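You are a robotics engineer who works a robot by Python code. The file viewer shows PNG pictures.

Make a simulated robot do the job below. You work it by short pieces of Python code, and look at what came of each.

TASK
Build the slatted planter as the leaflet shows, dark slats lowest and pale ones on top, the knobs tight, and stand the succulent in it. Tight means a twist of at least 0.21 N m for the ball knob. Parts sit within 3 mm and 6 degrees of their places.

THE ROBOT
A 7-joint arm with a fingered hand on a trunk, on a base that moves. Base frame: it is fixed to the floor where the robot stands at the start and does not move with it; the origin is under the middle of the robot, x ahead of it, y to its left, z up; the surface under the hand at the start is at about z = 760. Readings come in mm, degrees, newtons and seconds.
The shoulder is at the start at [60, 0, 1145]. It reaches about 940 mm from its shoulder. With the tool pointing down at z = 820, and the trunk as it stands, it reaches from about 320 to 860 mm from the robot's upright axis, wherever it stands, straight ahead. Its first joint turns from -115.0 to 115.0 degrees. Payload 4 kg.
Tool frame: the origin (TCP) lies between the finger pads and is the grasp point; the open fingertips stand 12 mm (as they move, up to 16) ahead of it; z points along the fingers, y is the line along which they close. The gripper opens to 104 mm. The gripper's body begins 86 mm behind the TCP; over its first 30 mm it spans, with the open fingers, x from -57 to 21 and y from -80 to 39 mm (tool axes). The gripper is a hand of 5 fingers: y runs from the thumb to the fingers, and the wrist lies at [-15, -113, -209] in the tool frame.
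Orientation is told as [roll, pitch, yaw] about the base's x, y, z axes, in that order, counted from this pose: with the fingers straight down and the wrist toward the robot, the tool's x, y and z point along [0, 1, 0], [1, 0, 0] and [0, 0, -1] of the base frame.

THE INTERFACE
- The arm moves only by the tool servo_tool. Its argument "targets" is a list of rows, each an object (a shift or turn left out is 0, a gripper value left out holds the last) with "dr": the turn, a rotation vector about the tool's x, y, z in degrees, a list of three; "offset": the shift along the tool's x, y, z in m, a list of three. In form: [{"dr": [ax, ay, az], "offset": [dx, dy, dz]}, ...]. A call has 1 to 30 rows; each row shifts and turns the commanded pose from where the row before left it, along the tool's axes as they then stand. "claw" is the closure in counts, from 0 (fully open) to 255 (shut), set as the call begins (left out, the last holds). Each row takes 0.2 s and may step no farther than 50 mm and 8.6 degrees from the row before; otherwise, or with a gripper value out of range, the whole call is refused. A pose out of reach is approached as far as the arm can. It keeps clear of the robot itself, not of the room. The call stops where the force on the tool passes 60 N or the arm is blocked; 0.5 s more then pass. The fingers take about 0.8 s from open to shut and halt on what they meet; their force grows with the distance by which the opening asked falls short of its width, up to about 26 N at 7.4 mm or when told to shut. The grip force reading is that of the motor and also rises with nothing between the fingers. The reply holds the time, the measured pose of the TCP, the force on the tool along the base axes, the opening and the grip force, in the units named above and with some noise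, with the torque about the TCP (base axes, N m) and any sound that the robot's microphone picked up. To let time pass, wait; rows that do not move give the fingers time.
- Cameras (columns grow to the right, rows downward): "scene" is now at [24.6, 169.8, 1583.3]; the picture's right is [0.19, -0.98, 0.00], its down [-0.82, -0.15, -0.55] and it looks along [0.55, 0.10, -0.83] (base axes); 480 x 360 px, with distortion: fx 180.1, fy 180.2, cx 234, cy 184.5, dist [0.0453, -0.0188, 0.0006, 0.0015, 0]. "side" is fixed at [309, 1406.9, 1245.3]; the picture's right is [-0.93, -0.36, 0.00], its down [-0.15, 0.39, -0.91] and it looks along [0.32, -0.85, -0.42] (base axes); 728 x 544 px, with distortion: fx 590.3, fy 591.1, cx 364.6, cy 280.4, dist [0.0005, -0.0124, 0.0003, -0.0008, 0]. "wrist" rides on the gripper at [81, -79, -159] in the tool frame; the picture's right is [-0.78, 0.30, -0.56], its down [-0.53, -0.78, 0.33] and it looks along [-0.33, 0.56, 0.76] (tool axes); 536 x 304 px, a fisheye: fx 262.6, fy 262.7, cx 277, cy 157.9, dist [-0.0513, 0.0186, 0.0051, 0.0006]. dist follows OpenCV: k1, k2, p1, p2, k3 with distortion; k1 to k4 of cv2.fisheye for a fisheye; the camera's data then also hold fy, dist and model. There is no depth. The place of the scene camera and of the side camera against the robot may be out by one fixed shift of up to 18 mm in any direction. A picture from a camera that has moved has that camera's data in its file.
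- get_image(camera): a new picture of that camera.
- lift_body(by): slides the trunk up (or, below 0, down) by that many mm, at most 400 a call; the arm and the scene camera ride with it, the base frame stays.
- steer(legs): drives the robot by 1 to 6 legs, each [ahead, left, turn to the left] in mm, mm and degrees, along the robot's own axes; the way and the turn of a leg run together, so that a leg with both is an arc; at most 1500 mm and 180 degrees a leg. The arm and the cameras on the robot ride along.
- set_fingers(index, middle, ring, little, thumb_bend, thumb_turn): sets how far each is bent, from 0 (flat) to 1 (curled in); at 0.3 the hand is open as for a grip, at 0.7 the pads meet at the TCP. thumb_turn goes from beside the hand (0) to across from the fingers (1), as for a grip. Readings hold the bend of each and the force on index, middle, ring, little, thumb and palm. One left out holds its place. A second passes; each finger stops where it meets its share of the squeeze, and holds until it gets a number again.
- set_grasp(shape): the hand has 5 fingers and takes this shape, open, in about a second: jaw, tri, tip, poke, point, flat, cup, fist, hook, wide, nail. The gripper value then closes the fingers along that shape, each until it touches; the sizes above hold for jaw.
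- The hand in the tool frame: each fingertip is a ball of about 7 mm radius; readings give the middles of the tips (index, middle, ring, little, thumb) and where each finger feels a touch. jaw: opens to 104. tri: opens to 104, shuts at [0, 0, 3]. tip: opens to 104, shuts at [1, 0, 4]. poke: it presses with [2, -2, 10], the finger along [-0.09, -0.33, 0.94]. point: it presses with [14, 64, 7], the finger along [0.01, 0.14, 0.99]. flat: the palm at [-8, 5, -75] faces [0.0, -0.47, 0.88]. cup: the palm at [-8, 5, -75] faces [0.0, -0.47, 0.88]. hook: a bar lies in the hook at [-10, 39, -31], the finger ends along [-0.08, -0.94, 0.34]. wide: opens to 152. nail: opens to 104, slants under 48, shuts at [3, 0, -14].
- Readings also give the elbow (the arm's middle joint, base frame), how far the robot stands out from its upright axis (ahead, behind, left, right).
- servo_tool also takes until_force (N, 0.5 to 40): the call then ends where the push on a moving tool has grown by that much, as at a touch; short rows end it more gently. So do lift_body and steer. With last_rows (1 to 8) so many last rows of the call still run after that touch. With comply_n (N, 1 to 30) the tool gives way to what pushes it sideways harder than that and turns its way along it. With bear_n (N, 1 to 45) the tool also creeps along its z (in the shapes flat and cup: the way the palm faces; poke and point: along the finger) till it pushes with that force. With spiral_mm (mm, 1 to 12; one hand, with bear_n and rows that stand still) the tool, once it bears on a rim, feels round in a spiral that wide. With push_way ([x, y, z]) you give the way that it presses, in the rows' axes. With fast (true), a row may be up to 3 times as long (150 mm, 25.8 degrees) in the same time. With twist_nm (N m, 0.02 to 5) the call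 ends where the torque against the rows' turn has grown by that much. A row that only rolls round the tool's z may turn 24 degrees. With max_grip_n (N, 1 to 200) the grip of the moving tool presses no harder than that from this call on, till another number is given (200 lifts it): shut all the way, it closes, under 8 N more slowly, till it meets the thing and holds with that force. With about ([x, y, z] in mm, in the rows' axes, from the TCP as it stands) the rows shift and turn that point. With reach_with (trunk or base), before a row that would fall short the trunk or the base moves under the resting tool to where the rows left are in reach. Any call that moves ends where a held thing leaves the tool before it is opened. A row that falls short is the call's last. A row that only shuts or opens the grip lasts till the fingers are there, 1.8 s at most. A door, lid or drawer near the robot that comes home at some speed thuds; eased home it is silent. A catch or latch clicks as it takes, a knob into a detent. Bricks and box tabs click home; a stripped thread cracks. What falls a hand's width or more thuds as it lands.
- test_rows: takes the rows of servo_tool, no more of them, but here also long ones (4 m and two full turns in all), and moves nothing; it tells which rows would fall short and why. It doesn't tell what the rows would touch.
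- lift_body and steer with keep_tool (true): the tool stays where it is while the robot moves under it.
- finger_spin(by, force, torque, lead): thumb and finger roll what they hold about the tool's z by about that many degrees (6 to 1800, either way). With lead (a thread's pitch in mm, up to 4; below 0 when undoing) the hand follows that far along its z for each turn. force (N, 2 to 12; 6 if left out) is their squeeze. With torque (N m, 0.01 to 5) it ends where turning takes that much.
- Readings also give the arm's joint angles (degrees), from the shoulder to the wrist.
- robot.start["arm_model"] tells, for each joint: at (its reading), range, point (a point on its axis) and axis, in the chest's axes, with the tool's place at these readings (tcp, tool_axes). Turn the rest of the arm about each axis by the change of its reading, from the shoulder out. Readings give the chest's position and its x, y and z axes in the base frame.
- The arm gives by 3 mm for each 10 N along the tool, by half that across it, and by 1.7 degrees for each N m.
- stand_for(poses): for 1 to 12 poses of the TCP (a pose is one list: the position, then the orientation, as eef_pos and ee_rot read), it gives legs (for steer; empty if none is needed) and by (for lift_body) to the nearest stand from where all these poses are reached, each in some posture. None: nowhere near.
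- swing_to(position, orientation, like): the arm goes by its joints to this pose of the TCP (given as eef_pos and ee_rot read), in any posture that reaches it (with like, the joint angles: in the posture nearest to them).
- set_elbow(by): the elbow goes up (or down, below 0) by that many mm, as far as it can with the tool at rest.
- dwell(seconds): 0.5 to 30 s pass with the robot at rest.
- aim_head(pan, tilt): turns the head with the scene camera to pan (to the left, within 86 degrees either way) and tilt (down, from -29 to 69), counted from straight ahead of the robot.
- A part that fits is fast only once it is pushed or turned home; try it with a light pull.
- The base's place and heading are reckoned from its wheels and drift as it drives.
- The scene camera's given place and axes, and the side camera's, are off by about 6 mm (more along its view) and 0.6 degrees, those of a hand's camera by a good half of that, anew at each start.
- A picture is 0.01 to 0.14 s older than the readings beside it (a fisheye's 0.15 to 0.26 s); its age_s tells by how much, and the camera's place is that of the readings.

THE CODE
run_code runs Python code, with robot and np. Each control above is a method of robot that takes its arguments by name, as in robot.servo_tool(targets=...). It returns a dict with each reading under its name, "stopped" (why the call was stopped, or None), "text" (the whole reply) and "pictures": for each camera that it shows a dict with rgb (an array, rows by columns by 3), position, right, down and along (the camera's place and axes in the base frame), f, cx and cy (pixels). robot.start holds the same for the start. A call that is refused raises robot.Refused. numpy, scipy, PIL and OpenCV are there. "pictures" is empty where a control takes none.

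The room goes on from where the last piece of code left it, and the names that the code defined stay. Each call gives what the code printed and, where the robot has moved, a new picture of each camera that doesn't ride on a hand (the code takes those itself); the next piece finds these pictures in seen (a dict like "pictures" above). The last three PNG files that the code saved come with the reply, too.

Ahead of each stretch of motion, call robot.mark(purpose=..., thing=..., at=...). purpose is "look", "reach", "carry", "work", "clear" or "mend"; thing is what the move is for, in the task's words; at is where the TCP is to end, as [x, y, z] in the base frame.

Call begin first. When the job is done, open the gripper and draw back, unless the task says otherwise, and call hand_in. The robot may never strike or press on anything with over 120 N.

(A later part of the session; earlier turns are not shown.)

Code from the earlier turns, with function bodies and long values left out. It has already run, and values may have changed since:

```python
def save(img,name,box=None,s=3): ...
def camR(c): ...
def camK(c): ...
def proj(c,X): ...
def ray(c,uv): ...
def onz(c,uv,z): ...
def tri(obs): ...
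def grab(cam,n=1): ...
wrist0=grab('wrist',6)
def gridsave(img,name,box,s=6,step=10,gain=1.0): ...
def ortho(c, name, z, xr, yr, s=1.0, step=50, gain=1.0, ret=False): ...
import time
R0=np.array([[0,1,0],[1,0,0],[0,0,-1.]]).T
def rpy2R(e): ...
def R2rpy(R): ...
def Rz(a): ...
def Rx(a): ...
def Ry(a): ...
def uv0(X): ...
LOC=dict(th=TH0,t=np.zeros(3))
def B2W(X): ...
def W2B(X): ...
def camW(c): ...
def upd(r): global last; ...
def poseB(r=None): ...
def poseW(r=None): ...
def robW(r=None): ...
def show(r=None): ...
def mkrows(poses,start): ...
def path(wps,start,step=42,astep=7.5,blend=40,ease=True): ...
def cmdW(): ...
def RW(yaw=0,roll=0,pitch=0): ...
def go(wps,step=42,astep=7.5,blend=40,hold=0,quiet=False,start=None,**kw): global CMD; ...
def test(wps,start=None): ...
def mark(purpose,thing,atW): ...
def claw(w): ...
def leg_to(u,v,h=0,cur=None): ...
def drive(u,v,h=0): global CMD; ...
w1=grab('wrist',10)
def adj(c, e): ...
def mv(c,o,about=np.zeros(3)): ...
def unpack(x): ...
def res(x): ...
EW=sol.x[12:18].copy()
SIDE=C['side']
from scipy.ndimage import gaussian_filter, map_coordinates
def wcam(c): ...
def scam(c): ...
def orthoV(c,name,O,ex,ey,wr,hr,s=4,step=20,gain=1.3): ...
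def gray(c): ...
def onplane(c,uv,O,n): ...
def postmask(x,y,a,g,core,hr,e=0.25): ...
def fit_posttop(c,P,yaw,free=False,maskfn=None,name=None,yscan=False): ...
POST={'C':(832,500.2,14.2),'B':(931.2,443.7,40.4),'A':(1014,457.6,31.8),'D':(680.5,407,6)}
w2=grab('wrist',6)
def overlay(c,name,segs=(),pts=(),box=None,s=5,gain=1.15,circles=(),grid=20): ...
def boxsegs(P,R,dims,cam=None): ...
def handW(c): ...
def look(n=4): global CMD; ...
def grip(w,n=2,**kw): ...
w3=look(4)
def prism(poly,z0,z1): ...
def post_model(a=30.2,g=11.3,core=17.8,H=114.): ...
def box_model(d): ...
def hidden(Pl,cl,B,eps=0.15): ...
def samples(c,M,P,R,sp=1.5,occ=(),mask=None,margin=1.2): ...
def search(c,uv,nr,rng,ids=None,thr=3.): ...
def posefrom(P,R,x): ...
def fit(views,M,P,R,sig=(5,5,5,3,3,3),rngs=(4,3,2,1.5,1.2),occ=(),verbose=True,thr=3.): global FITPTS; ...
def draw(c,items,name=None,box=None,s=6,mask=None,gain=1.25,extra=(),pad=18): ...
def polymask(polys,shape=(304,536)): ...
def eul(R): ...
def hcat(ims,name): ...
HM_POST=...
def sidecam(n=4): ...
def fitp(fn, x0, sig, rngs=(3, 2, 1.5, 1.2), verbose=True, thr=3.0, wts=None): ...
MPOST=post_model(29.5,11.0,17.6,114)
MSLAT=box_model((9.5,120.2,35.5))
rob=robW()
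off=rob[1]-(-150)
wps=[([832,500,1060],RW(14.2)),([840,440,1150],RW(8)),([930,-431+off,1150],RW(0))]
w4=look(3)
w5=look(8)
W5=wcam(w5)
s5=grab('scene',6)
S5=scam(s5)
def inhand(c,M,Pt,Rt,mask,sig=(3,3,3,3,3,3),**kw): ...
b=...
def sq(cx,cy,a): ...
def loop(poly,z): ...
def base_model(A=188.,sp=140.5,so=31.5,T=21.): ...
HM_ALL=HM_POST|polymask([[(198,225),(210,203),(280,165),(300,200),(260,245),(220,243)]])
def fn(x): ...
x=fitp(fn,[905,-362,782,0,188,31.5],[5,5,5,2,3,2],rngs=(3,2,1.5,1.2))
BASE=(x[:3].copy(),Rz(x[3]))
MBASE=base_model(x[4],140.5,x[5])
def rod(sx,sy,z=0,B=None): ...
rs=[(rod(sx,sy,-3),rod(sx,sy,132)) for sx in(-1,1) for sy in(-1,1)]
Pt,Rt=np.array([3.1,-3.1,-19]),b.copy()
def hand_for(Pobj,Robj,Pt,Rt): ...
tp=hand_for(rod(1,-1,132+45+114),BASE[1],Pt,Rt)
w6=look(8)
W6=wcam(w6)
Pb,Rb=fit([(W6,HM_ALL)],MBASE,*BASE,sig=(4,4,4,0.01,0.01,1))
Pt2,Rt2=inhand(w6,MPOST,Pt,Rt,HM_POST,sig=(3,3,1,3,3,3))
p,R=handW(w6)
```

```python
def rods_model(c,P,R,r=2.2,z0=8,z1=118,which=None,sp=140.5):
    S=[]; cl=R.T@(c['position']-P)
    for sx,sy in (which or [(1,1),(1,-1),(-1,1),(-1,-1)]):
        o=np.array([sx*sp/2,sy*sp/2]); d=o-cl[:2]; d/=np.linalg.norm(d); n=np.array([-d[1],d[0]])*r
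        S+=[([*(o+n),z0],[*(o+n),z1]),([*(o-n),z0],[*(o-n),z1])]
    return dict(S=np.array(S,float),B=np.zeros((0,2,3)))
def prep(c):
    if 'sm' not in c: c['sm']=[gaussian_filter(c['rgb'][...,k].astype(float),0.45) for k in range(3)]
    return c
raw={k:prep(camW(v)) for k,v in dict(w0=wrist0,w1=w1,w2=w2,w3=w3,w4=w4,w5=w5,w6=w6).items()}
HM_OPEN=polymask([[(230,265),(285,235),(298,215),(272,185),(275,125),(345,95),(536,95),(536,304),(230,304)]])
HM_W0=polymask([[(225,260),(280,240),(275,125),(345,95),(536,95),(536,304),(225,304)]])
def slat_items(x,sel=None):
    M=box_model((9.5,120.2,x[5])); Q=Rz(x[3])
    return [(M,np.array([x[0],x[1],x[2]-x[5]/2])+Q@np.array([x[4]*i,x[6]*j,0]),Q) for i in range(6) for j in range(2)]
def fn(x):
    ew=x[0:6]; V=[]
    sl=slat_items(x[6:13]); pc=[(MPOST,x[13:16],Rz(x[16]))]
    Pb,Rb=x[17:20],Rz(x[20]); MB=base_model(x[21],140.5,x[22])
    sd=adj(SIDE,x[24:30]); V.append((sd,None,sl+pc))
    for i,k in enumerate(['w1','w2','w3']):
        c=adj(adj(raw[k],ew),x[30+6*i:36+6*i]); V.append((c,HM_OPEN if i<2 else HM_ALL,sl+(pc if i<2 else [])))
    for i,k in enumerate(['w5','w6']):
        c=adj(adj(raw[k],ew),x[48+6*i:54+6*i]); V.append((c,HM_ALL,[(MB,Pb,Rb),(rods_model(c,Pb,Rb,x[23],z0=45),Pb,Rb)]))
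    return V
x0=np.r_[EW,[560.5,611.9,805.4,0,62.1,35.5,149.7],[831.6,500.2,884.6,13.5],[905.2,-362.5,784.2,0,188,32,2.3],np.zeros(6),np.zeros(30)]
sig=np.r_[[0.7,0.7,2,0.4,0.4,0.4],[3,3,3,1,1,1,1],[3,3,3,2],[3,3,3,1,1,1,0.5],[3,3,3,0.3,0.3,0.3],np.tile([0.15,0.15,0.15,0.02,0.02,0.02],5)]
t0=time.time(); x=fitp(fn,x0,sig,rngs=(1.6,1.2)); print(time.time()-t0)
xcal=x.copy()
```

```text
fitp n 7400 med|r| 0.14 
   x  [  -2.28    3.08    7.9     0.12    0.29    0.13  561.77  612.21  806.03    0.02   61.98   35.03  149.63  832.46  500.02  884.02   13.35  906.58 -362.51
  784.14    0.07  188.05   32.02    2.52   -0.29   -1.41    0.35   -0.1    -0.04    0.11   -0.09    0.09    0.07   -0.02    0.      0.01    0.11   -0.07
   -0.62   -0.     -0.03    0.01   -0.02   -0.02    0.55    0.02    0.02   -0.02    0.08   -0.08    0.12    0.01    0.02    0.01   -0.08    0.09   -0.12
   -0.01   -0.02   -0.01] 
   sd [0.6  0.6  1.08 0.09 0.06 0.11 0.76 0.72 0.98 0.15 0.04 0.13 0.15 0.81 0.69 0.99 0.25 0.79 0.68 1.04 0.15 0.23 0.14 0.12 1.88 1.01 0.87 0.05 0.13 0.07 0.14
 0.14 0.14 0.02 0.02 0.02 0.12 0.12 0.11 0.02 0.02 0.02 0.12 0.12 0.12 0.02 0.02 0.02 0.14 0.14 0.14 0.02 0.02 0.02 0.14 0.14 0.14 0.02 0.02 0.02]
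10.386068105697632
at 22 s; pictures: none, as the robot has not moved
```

```python
EW=xcal[:6].copy(); SIDE=adj(SIDE,xcal[24:30]); SLATX=xcal[6:13].copy(); MBASE=base_model(188,140.5,32)
BASE=(xcal[17:20].copy(),Rz(xcal[20]))
W6=wcam(w6)
Pb,Rb=fit([(W6,HM_ALL)],MBASE,*BASE,sig=(4,4,0.5,0.01,0.01,1)); print(Pb,eul(Rb))
Pt,Rt=inhand(w6,MPOST,Pt2,Rt2,HM_POST,sig=(3,3,0.5,3,3,3)); print(Pt,eul(R0@Rt),Pt+Rt@[0,0,-114])
B=(Pb,Rb)
p,R=handW(w6); print('now bottom',p+R@(Pt+Rt@[0,0,-114]),'rod',rod(1,-1,132,B))
t1=hand_for(rod(1,-1,132+6+114,B),Rb,Pt,Rt); t2=hand_for(rod(1,-1,132-14+114,B),Rb,Pt,Rt)
r=go([t1],step=25)
w7=look(4); p,R=handW(w7); print('err',p-t1[0],R2rpy(R)-R2rpy(t1[1]))
W7=wcam(w7); Pb7,Rb7=fit([(W7,HM_ALL)],MBASE,*B,sig=(4,4,0.3,0.01,0.01,1)); print(Pb7,eul(Rb7))
d7=sidecam(4)
hcat([overlay(W7,None,[(rod(1,-1,0,(Pb7,Rb7)),rod(1,-1,132,(Pb7,Rb7)))],[p+R@(Pt+Rt@[0,0,-114])],(160,190,260,270),8),overlay(d7,None,[],[p+R@(Pt+Rt@[0,0,-114])],(290,90,330,160),12)],'a.png')
```

```text
fit n 372 med|r| 0.08 dx [ 0.4  -0.14  0.    0.   -0.   -0.03] sd [0.1  0.09 0.27 0.01 0.01 0.06]
[ 906.98 -362.65  784.15] [ 0.   -0.    0.04]
  fit n 427 med|r| 0.13 dx [ 0.33 -0.18  0.05  0.02 -0.19  0.05] sd [0.21 0.19 0.36 0.12 0.12 0.22]
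[  3.12  -3.   -19.47] [ 0.3  -0.32  1.16] [ 3.73 -2.38 94.53]
now bottom [ 974.97 -433.66  961.26] rod [ 977.28 -432.85  916.15]
t 22.6 W [ 980.73 -434.47 1016.7 ] [ 0.   0.1 -1. ] F [ 0.1  -0.03 -1.  ] T [0.   0.01 0.02] w 13.6 g 18.0 ff [18.4, 0.1, 0.0, 0.0, 19.0, 0.0] STOP None
    ['touch: [[2.1, 8.0, 3.1], -, -, -, [1.6, -11.8, 2.3]]', "joints allow a turn about the tool's z of: [80.0, -20.0]"]
err [0.22 1.94 0.5 ] [ 0.36 -0.28  0.09]
  fit n 372 med|r| 0.13 dx [ 0.16  0.83 -0.74 -0.    0.   -0.02] sd [0.1  0.09 0.22 0.01 0.01 0.06]
[ 907.14 -361.82  783.4 ] [-0.   -0.    0.02]
at 23 s; pictures: scene, side, a.png
```

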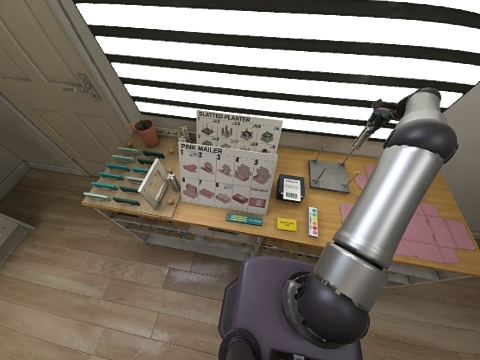

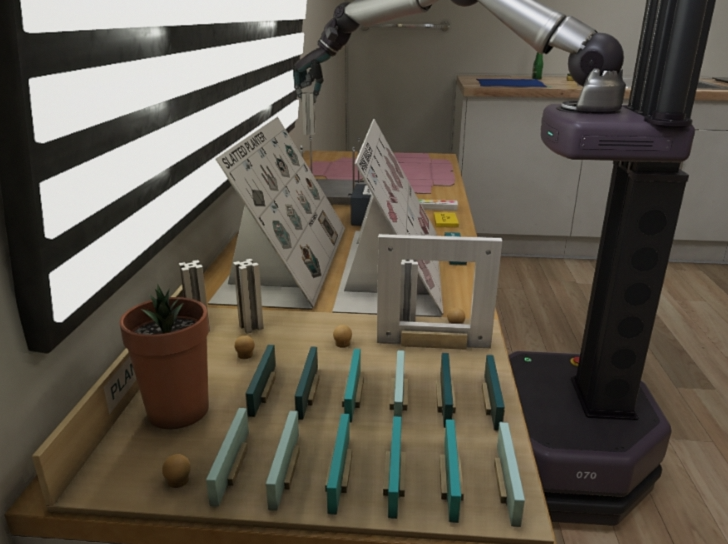

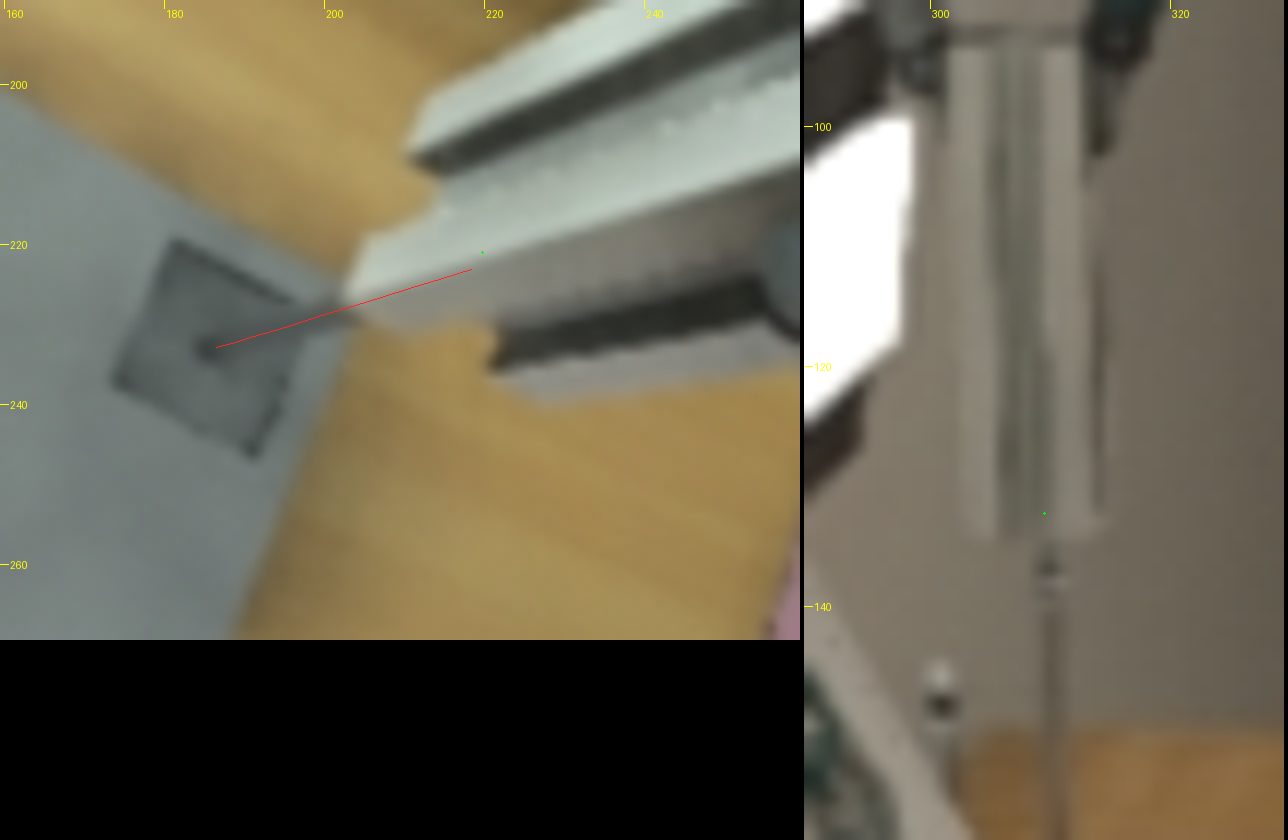

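```python
for i in range(3):
    c=look(1); p,R=handW(c); C=wcam(c); Pb7,Rb7=fit([(C,HM_ALL)],MBASE,*B,sig=(4,4,0.3,0.01,0.01,1),verbose=False); print(c['age_s'],p,R2rpy(R),Pb7,eul(Rb7))
w7=look(6); W7=wcam(w7); p,R=handW(w7)
Pb7,Rb7=fit([(W7,HM_ALL)],MBASE,*B,sig=(4,4,0.3,0.01,0.01,1)); print(Pb7,eul(Rb7))
a,b=inhand(w7,MPOST,Pt,Rt,HM_POST,sig=(3,3,0.5,3,3,3)); print(a,eul(R0@b),a+b@[0,0,-114])
print('now bottom',p+R@(Pt+Rt@[0,0,-114]),'rod',rod(1,-1,132,(Pb7,Rb7)))
```

```text
0.196 [ 980.34 -434.19 1017.18] [ 0.05  0.03 -1.02] [ 907.13 -361.82  783.38] [-0.   -0.    0.02]
0.196 [ 980.34 -434.19 1017.18] [ 0.05  0.03 -1.02] [ 907.12 -361.81  783.35] [-0.   -0.    0.02]
0.196 [ 980.34 -434.19 1017.18] [ 0.05  0.03 -1.02] [ 907.13 -361.81  783.4 ] [-0.   -0.    0.02]
  fit n 372 med|r| 0.13 dx [ 0.16  0.83 -0.75 -0.    0.   -0.02] sd [0.1  0.09 0.22 0.01 0.01 0.06]
[ 907.15 -361.82  783.39] [-0.   -0.    0.02]
  fit n 430 med|r| 0.12 dx [ 0.05  0.06  0.04 -0.04  0.    0.16] sd [0.2  0.18 0.33 0.11 0.11 0.21]
[  3.18  -2.96 -19.51] [ 0.26 -0.31  1.32] [ 3.71 -2.35 94.49]
now bottom [ 977.97 -430.33  922.66] rod [ 977.42 -432.04  915.39]
at 23 s; pictures: none, as the robot has not moved
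```

```python
t1=hand_for(rod(1,-1,132+4+114,B),Rb,Pt,Rt)
r=go([t1],step=25,hold=2)
w7=look(5); W7=wcam(w7); p,R=handW(w7); print('err',p-t1[0],R2rpy(R)-R2rpy(t1[1]))
Pb7,Rb7=fit([(W7,HM_ALL)],MBASE,*B,sig=(4,4,0.3,0.01,0.01,1)); print(Pb7,eul(Rb7))
print('now bottom',p+R@(Pt+Rt@[0,0,-114]),'rod',rod(1,-1,132,(Pb7,Rb7)))
```

```text
t 23.3 W [ 979.14 -435.98 1014.7 ] [-0.6  0.6 -1.5] F [-0.21 -0.36 -0.4 ] T [ 0.02 -0.01 -0.02] w 13.6 g 18.3 ff [18.4, 0.1, 0.1, 0.0, 19.0, 0.1] STOP None
    ['mean force: [0.19, -0.26, -0.65]', 'touch: [[1.9, 8.7, 2.5], -, -, -, [1.7, -12.1, 1.7]]', "joints allow a turn about the tool's z of: [80.0, -20.0]"]
err [-1.71 -1.15 -0.11] [-0.22  0.33 -0.46]
  fit n 378 med|r| 0.08 dx [-2.81 -1.21 -0.26 -0.    0.   -0.19] sd [0.09 0.08 0.2  0.01 0.01 0.06]
[ 904.17 -363.85  783.89] [-0.    0.   -0.15]
now bottom [ 975.04 -434.32  920.04] rod [ 974.24 -434.29  915.89]
at 23 s; pictures: scene, side
```

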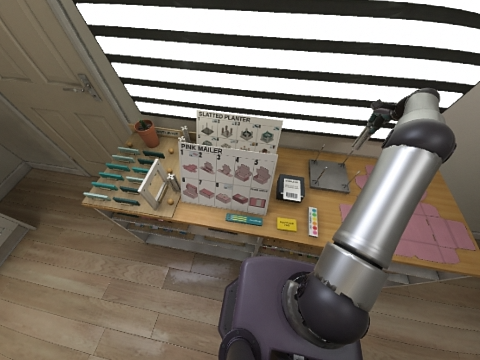

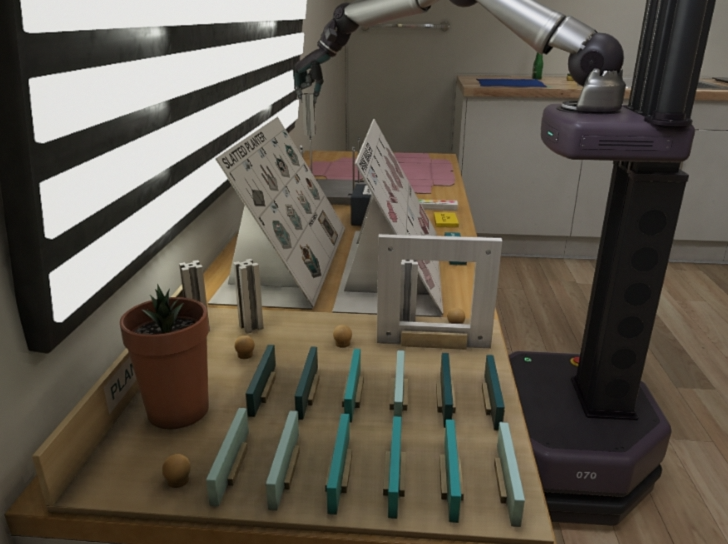

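```python
def fit_base(C,mask,B0,items_fn=None,sig=(4,4,1.0,0.5,0.5,1),rngs=(3,2,1.5,1.2),rods=None,z0=35,occ=(),verbose=True):
    prep(C)
    def fn(x):
        P,R=posefrom(B0[0],B0[1],x); it=[(MBASE,P,R)]
        if rods is None or len(rods): it.append((rods_model(C,P,R,2.5,z0=z0,which=rods),P,R))
        if items_fn: it+=items_fn(P,R)
        return [(C,mask,it+[(dict(M,skip=True),p,r) for M,p,r in occ])]
    x=fitp(fn,np.zeros(6),sig,rngs=rngs,verbose=verbose)
    return posefrom(B0[0],B0[1],x)
for nm,c in (('w5',w5),('w6',w6),('w7',w7)):
    C=wcam(c); Bf=fit_base(C,HM_ALL,B); p,R=handW(c)
    print(nm,'hand in base frame',Bf[1].T@(p-Bf[0]),R2rpy(Bf[1].T@R),'bottom',Bf[1].T@(p+R@(Pt+Rt@[0,0,-114])-Bf[0]),'post rot',eul(Bf[1].T@R@Rt))
draw(C,[(MBASE,*Bf),(rods_model(C,*Bf,2.5,z0=10,z1=130),*Bf),(MPOST,p+R@Pt,R@Rt)],'a.png',box=(20,130,300,304),s=5);
```

```text
fitp n 404 med|r| 0.09 
   x  [-0.88  0.3   0.25 -0.01  0.06  0.07] 
   sd [0.11 0.1  0.45 0.17 0.22 0.07]
w5 hand in base frame [ 21.31 -72.15 366.92] [-0.11 -0.23  0.13] bottom [ 19.3  -68.6  272.38] post rot [ 0.19 -0.55  1.29]
  fitp n 414 med|r| 0.08 
   x  [-0.03  0.02 -0.   -0.04 -0.1  -0.  ] 
   sd [0.09 0.08 0.31 0.12 0.12 0.05]
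w6 hand in base frame [ 70.69 -74.17 271.5 ] [-0.49  0.05 -1.03] bottom [ 68.28 -71.21 176.95] post rot [-0.19 -0.26  0.13]
  fitp n 429 med|r| 0.08 
   x  [-2.78 -1.18 -0.44 -0.09  0.11 -0.18] 
   sd [0.09 0.07 0.27 0.1  0.12 0.05]
w7 hand in base frame [ 73.92 -73.61 230.9 ] [-0.43  0.53 -1.44] bottom [ 70.74 -70.52 136.37] post rot [-0.12  0.22 -0.28]
at 23 s; pictures: a.png
```

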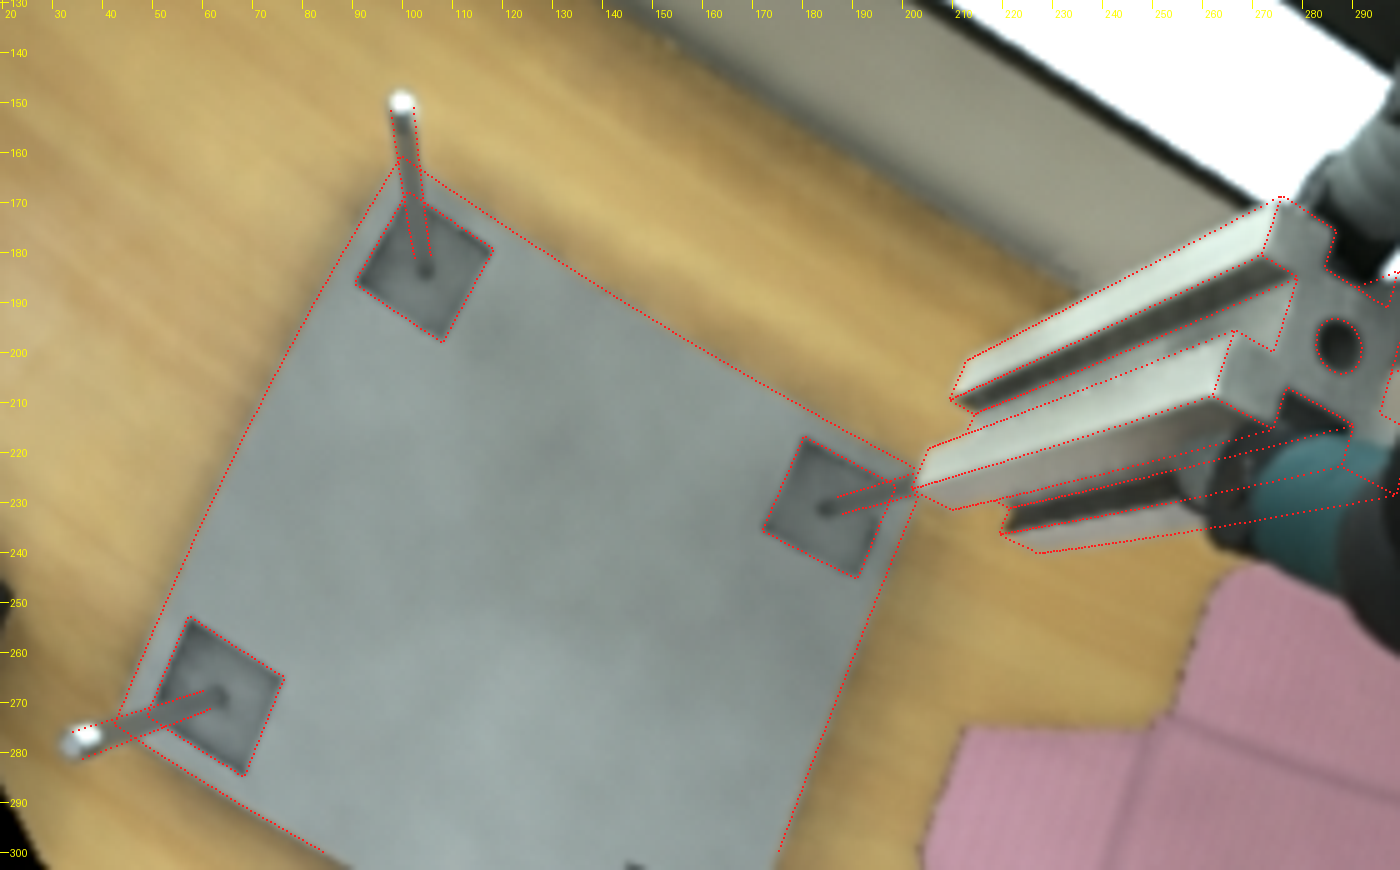

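```python
p,R=cmdW()
r=go([(p+[-0.3,0.15,-6],R),(p+[-0.3,0.15,-24],R)],step=5,until_force=3)
print(r['text'])
```

```text
t 25.0 W [ 978.59 -436.45  991.2 ] [-0.5  0.7 -1.5] F [ 0.34 -1.35  0.3 ] T [-0.01  0.01 -0.03] w 13.6 g 18.1 ff [18.3, 0.0, 0.0, 0.0, 19.1, 0.0] STOP None
    ['touch: [[1.6, 7.7, 2.5], -, -, -, [2.0, -11.6, 1.9]]', "joints allow a turn about the tool's z of: [80.0, -20.0]"]
time_s: 25.0
eef_pos: [1061.5, -146.1, 991.2]
ee_rot: [-0.5, 0.7, 14.7]
wrist_force: [0.7, -1.2, 0.3]
ft_torque: [-0.01, 0.01, -0.03]
width: 13.6
grasp_force: 18.1
shape: tip
bend: [0.68, 1.0, 1.0, 1.0, 0.62, 1.0]
finger forces: [18.3, 0.0, 0.0, 0.0, 19.1, 0.0]
fingertips: [[1.3, 9.7, 3.7], [-8.9, -2.7, -57.4], [-24.8, -5.9, -66.9], [-36.6, -5.4, -71.1], [1.7, -15.8, 2.7]]
touch: [[1.6, 7.7, 2.5], -, -, -, [2.0, -11.6, 1.9]]
joint angles: [23.2, 64.6, -9.0, 41.0, 31.4, 43.9, -40.3]
elbow: [626.3, -109.1, 1292.1]
joints allow a turn about the tool's z of: [80.0, -20.0]
trunk travel left (down, up): [-725.0, 265.0]
robot x, y, heading: [252.6, -89.4, 16.3]
stands out: [803.0, 276.0, 276.0, 349.0]
chest position: [255.9, -87.7, 1144.4]
chest axes: [[0.9606, 0.2778, -0.0022], [-0.2778, 0.9606, 0.0004], [0.0022, 0.0003, 1.0]]
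head pan, tilt: [10.7, 56.2]
at 25 s; pictures: scene, side
```

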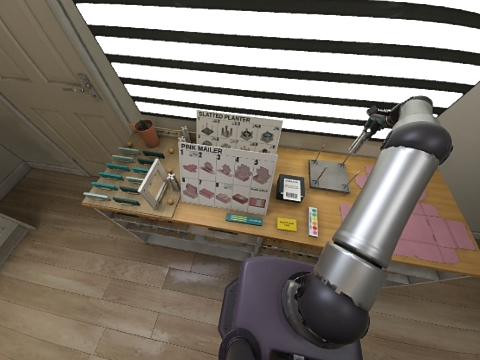

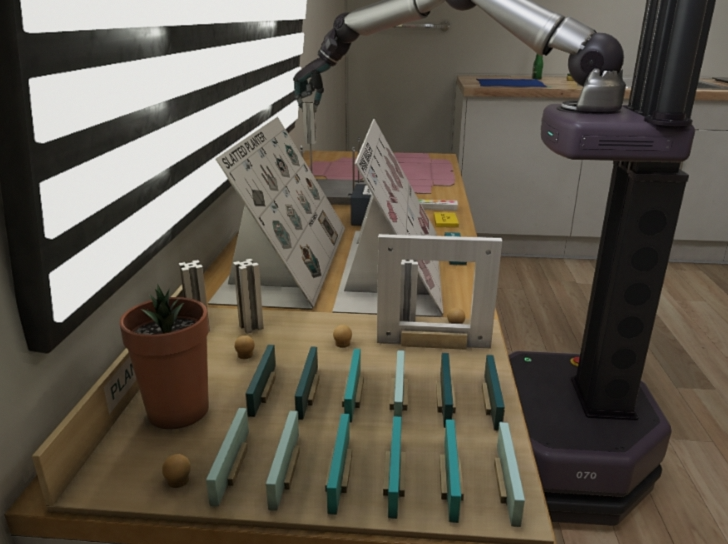

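```python
def status(c,Pt,Rt,B,M=None,hm=None,hma=None,**kw):
    C=wcam(c); p,R=handW(c); a,b=inhand(c,MPOST,Pt,Rt,HM_POST,sig=(3,3,0.7,3,3,3),verbose=False)
    Bf=fit_base(C,HM_ALL,B,verbose=False,**kw)
    print('inhand',a,eul(R0@b),'| base',Bf[0],eul(Bf[1]),'\n top',Bf[1].T@(p+R@a-Bf[0]),'bottom',Bf[1].T@(p+R@(a+b@[0,0,-114])-Bf[0]),'post rot',eul(Bf[1].T@R@b))
    return a,b,Bf
c=grab('wrist',4); a,b,Bf=status(c,Pt,Rt,Bf)
p,R=cmdW()
r=go([(p+[0,0,-122],R)],step=6,until_force=5)
c=look(4); a,b,Bf=status(c,a,b,Bf); p,R=handW(c)
draw(wcam(c),[(MBASE,*Bf),(MPOST,p+R@a,R@b)],'a.png',box=(20,100,320,304),s=4.7);
```

```text
inhand [  3.01  -2.95 -19.49] [ 0.81 -0.29  1.2 ] | base [ 905.89 -363.01  782.8 ] [-0.01  0.02  0.05] 
 top [ 70.66 -70.45 226.98] bottom [ 69.92 -69.91 112.98] post rot [ 0.27  0.38 -0.35]
t 30.4 W [ 978.95 -435.2   878.5 ] [-0.6  0.7 -1.5] F [-1.17 -0.08 -1.1 ] T [0.01 0.05 0.02] w 13.8 g 18.1 ff [19.0, 0.1, 0.0, 0.0, 21.2, 0.1] STOP stopped in row 22: the force on the tool changed by as much as was asked; the commanded pose now lies on the row's line, as far along as the tool got
    ['touch: [[1.4, 6.7, 2.5], -, -, -, [1.0, -12.8, 2.8]]', "joints allow a turn about the tool's z of: [80.0, -30.0]", "stopped in row 22: the force on the tool changed by as much as was asked; the commanded pose now lies on the row's line, as far along as the tool got"]
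inhand [  2.77  -3.99 -19.35] [ 0.52 -0.7   1.52] | base [ 906.52 -362.4   785.75] [ 0.05 -0.18 -0.02] 
 top [ 70.33 -69.95 111.23] bottom [ 70.15 -69.93  -2.77] post rot [ 0.01  0.09 -0.01]
at 30 s; pictures: scene, side, a.png
```

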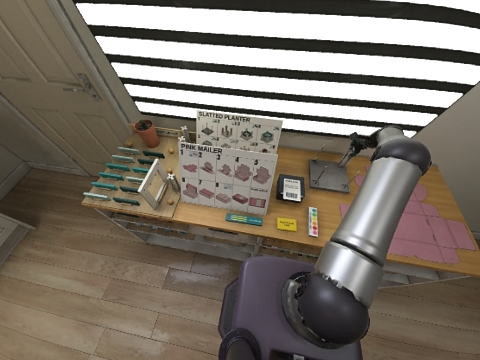

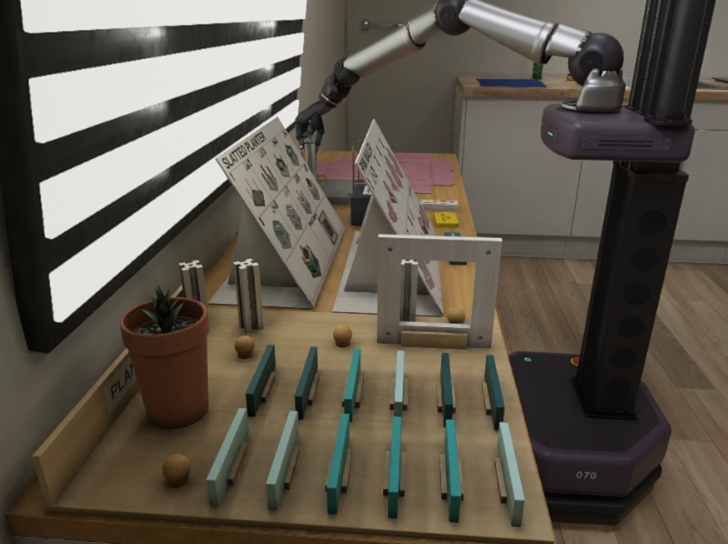

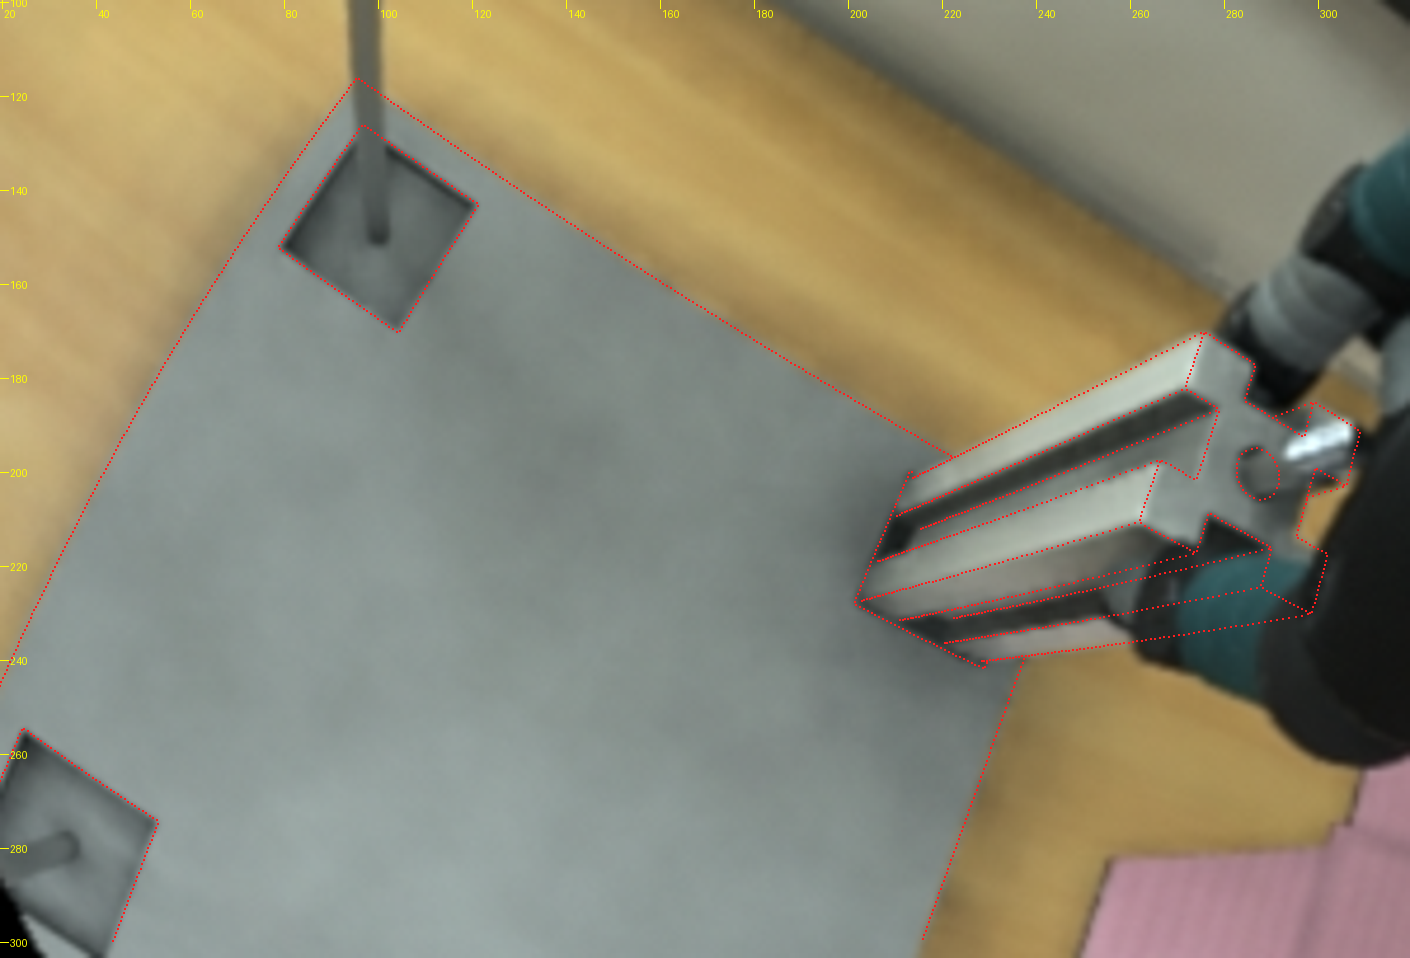

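```python
def reloc(Pm,ym,Pc,yc):
    d=yc-ym; t=Rz(d)@(LOC['t']-np.r_[Pm[:2],0])+np.r_[Pc[:2],0]; LOC['t']=t; LOC['th']-=d
    print('  reloc shift',(np.array(Pc)-Pm)[:2],'turn',round(d,2),'rob',robW())
BASE=(np.array([906.5,-362.5,784.2]),np.eye(3))
SL={f'{c}{i}':np.array([561.8+62*i,612.2+149.7*j,788.3]) for i in range(6) for j,c in enumerate('RL')}
LEFT=set(SL)
TRC=np.array([717,687,788.3])
def reloc_tray(c,mask,name=None,extra=()):
    C=prep(wcam(c))
    def fn(x):
        Q=Rz(x[2]); T=lambda P:TRC+Q@(P-TRC)+[x[0],x[1],x[3]]
        return [(C,mask,[(MSLAT,T(SL[k]),Q) for k in sorted(LEFT)]+[(M,T(P),Q@R) for M,P,R in extra])]
    x=fitp(fn,np.zeros(4),[6,6,1,1.5],rngs=(3.5,2.5,1.5,1.2))
    if name: draw(C,fn(x)[0][2],name,mask=mask)
    reloc(TRC+[x[0],x[1],0],x[2],TRC,0)
def postitem(k): u,v,y=POST[k]; return (MPOST,np.array([u,v,884.2]),Rz(y))
mark('clear','corner post',[979,-435,1090])
r=grip(48,2)
p,R=cmdW()
u,v,y=POST['B']; rob=robW()
r=go([(p+[0,0,70],R),([rob[0]+u-225,-300,1085],RW(15)),([rob[0]+u-225,rob[1]+v-300,1090],RW(y))],step=46,blend=60)
mark('reach','corner post',[u,v,867])
r=drive(225,300)
c=look(4); reloc_tray(c,HM_OPEN,'a.png',[postitem('A'),postitem('B')])
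```

```text
t 32.0 W [ 979.93 -435.79  879.3 ] [-0.6  0.6 -1.5] F [ 0.05  1.24 -0.9 ] T [-0.01 -0.01  0.  ] w 49.5 g 0.1 ff [0.1, 0.0, 0.1, 0.0, 0.0, 0.1] STOP None
    ['mean force: [-0.15, -0.09, -0.25]', "joints allow a turn about the tool's z of: [80.0, -30.0]"]
t 35.4 W [ 921.34  -11.61 1090.7 ] [-0.2  0.2 40.7] F [-0.51 -0.68  0.1 ] T [-0.02 -0.04  0.02] w 49.1 g 0.0 ff [0.0, 0.0, 0.0, 0.0, 0.0, 0.0] STOP None
    ["joints allow a turn about the tool's z of: [130.0, -60.0]"]
leg [  7.8 456.3  -0.1] rob [228.82 294.04   0.1 ]
t 38.5 W [ 927.57  442.8  1092.3 ] [-0.2  0.1 40.8] F [-0.44  0.65  0.  ] T [0.01 0.02 0.02] w 49.1 g 0.1 ff [0.0, 0.0, 0.0, 0.0, 0.1, 0.0] STOP None
  fitp n 1257 med|r| 0.22 
   x  [-5.82  1.48  0.53  0.62] 
   sd [0.06 0.15 0.03 0.24]
  reloc shift [ 5.82 -1.48] turn -0.53 rob [231.05 297.    -0.43]
at 38 s; pictures: scene, side, a.png
```

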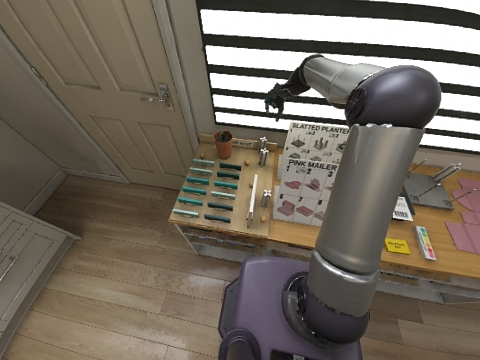

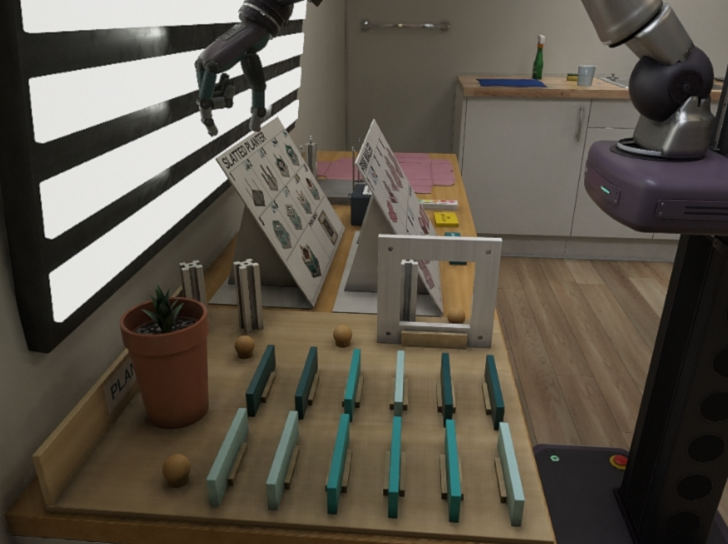

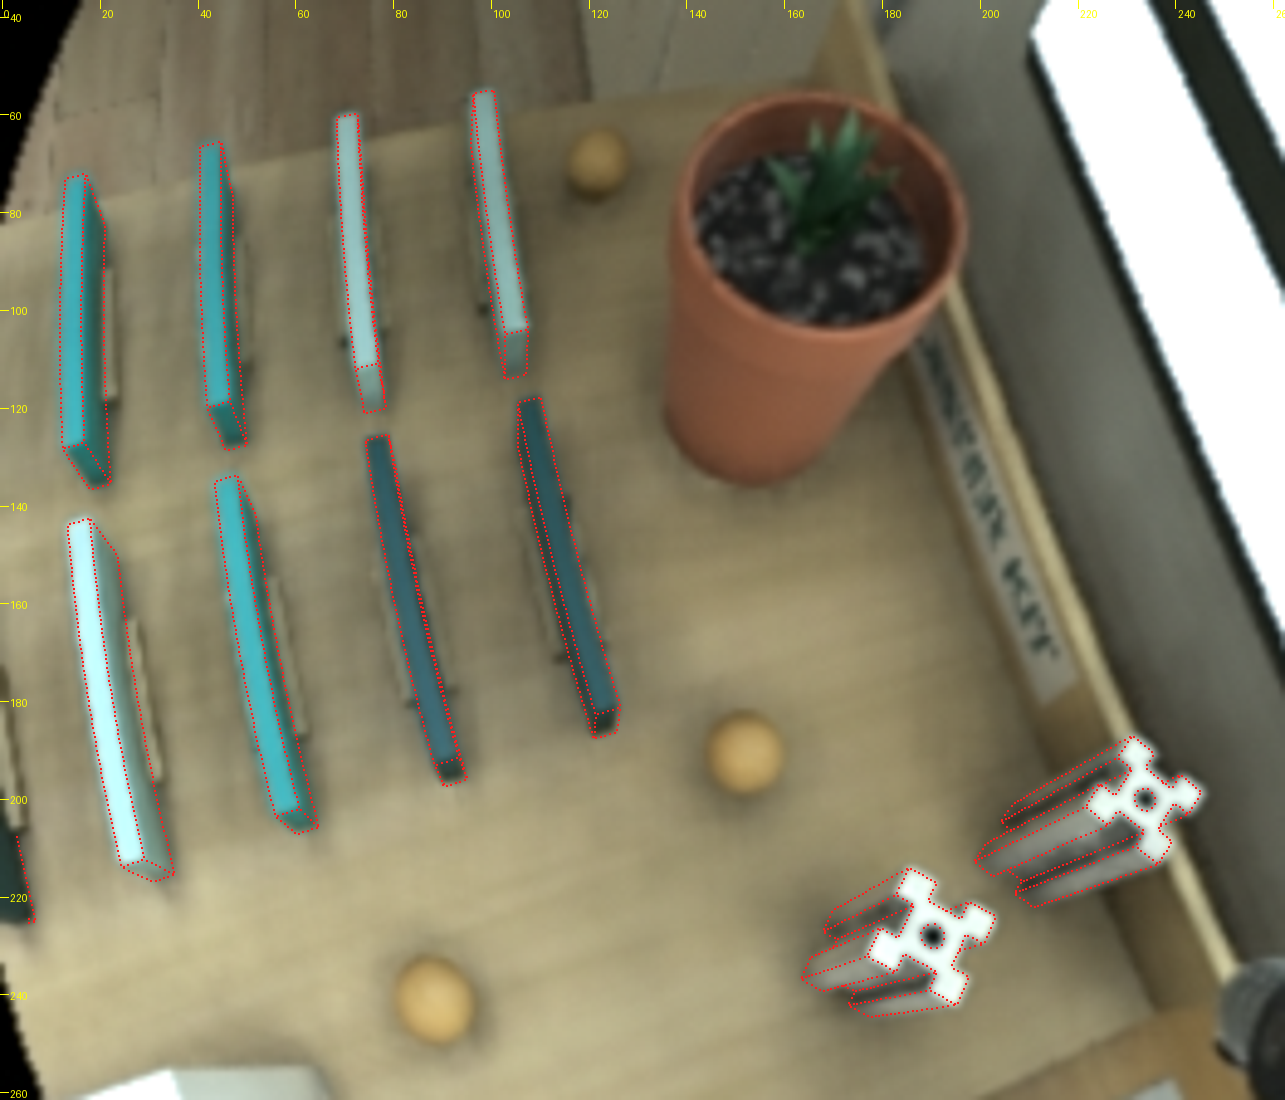

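```python
def pick_post(k,R=None,off=(1.0,-2.5),via=(),z=867):
    u,v,y=POST[k]; R=RW(y) if R is None else R
    tgt=np.array([u,v,z])-R@np.array([off[0],off[1],0])
    r=go(list(via)+[(tgt+[0,0,60],R),(tgt,R)],step=36,hold=2)
    c=look(4); C=wcam(c); p,Rh=handW(c)
    P,Q=fit([(C,HM_OPEN)],MPOST,[u,v,884.2],Rz(y),sig=(3,3,0.5,0.3,0.3,2)); print('post',P,eul(Q),'in tool',Rh.T@(P-p))
    draw(C,[(MPOST,P,Q)],'a.png',mask=HM_OPEN,pad=30)
    return Rh.T@(P-p),Rh.T@Q
a,b=pick_post('B')
```

```text
t 41.3 W [932.21 442.58 867.1 ] [-0.2   0.   40.27] F [-0.11  0.66 -0.2 ] T [-0.02  0.01 -0.03] w 49.1 g 0.1 ff [0.0, 0.0, 0.1, 0.1, 0.0, 0.0] STOP None
    ['mean force: [-0.06, -0.17, 0.01]', "joints allow a turn about the tool's z of: [140.0, -70.0]"]
  fit n 398 med|r| 0.16 dx [-1.65 -1.06  0.45  0.02 -0.03 -0.43] sd [0.26 0.08 0.38 0.06 0.15 0.29]
post [929.55 442.64 884.65] [-0.   -0.04 39.97] in tool [  0.19  -3.1  -16.88]
at 41 s; pictures: scene, side, a.png
```

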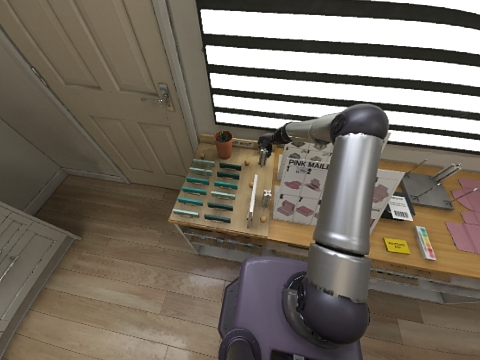

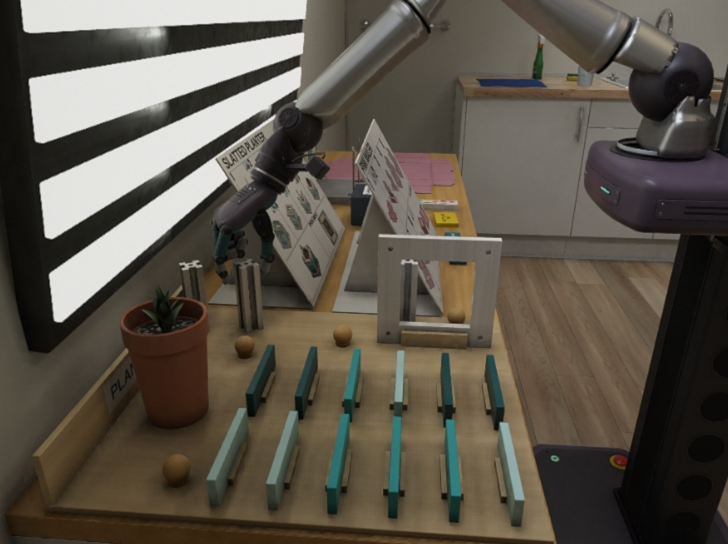

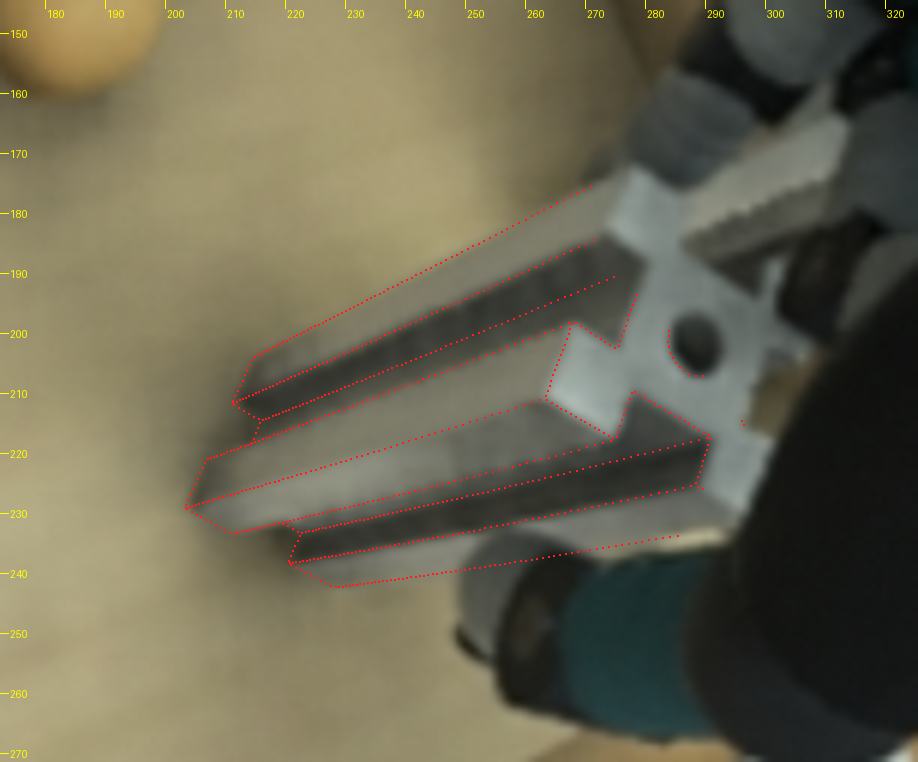

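```python
STB=(225,-150)
def carry_to_base(first,tgt,Rt_,z=1150,stand=None):
    stand=stand or STB; rob=robW()
    end=np.array([rob[0]+tgt[0]-stand[0],rob[1]+tgt[1]-stand[1],z])
    r=go(list(first)+[(end,Rt_)],step=46,blend=50)
    return drive(*stand)
def reloc_base(c,mask,name=None,**kw):
    C=wcam(c); Bf=fit_base(C,mask,BASE,sig=(6,6,1.5,0.05,0.05,1),rngs=(4,3,2,1.5,1.2),**kw)
    if name: draw(C,[(MBASE,*Bf)]+(kw['items_fn'](*Bf) if kw.get('items_fn') else []),name,mask=mask,pad=30)
    reloc(Bf[0],eul(Bf[1])[2],BASE[0],0)
PLACED=[(1,-1)]
def posts_fn(P,R): return [(MPOST,P+R@np.array([sx*70.25,sy*70.25,111.0]),R) for sx,sy in PLACED]
def free_rods(): return [k for k in [(1,1),(1,-1),(-1,1),(-1,-1)] if k not in PLACED]
r=grip(None,1,max_grip_n=18)
mark('carry','corner post',[980,-295,879])
p,R=cmdW()
r=carry_to_base([([p[0],p[1],1020],R),([p[0]-10,p[1]-5,1150],RW(20))],[960,-310],RW(-1))
c=look(4)
Pt,Rt=inhand(c,MPOST,np.array([3,-3,-19.4]),R0.T@Rz(1),HM_POST,sig=(3,3,0.7,3,3,3)); print(Pt,eul(R0@Rt),Pt+Rt@[0,0,-114])
reloc_base(c,HM_ALL,'a.png',items_fn=posts_fn,rods=free_rods())
```

```text
t 43.4 W [932.31 442.23 867.  ] [-0.2   0.   40.27] F [0.36 0.52 0.4 ] T [-0.02  0.06 -0.03] w 13.6 g 18.4 ff [18.4, 0.0, 0.1, 0.0, 19.4, 0.1] STOP None
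    ['mean force: [-0.07, -0.21, 0.01]', 'touch: [[1.2, 8.2, 4.5], -, -, -, [-0.1, -11.7, 1.6]]', "joints allow a turn about the tool's z of: [140.0, -70.0]"]
t 46.8 W [ 966.71  135.56 1148.4 ] [ 0.    0.1  -0.83] F [-0.22 -0.04  0.1 ] T [-0.01  0.03 -0.01] w 12.8 g 18.4 ff [18.8, 0.0, 0.1, 0.0, 19.6, 0.0] STOP None
    ['touch: [[2.7, 6.9, 4.5], -, -, -, [3.7, -11.7, 1.9]]', "joints allow a turn about the tool's z of: [90.0, -50.0]"]
leg [  -4.4 -447.2    0.4] rob [ 224.7  -145.28    0.37]
t 49.9 W [ 968.03 -300.67 1148.2 ] [ 0.2   0.2  -0.03] F [-0.4   0.75 -0.9 ] T [-0.   -0.01 -0.03] w 12.8 g 18.1 ff [18.6, 0.0, 0.0, 0.0, 20.3, 0.1] STOP None
    ['touch: [[0.6, 8.2, 2.9], -, -, -, [1.5, -11.2, 1.8]]']
  fit n 431 med|r| 0.16 dx [ 0.9   0.57  0.07  0.61  1.38 -0.96] sd [0.23 0.2  0.4  0.12 0.13 0.26]
[  3.57  -2.1  -19.47] [0.62 1.37 0.04] [ 4.81 -4.83 94.49]
  fitp n 364 med|r| 0.15 
   x  [ 2.59  2.86 -0.8  -0.01 -0.   -0.15] 
   sd [0.15 0.15 0.67 0.05 0.05 0.08]
  reloc shift [-2.59 -2.86] turn 0.15 rob [ 221.56 -149.92    0.52]
at 50 s; pictures: scene, side, a.png
```

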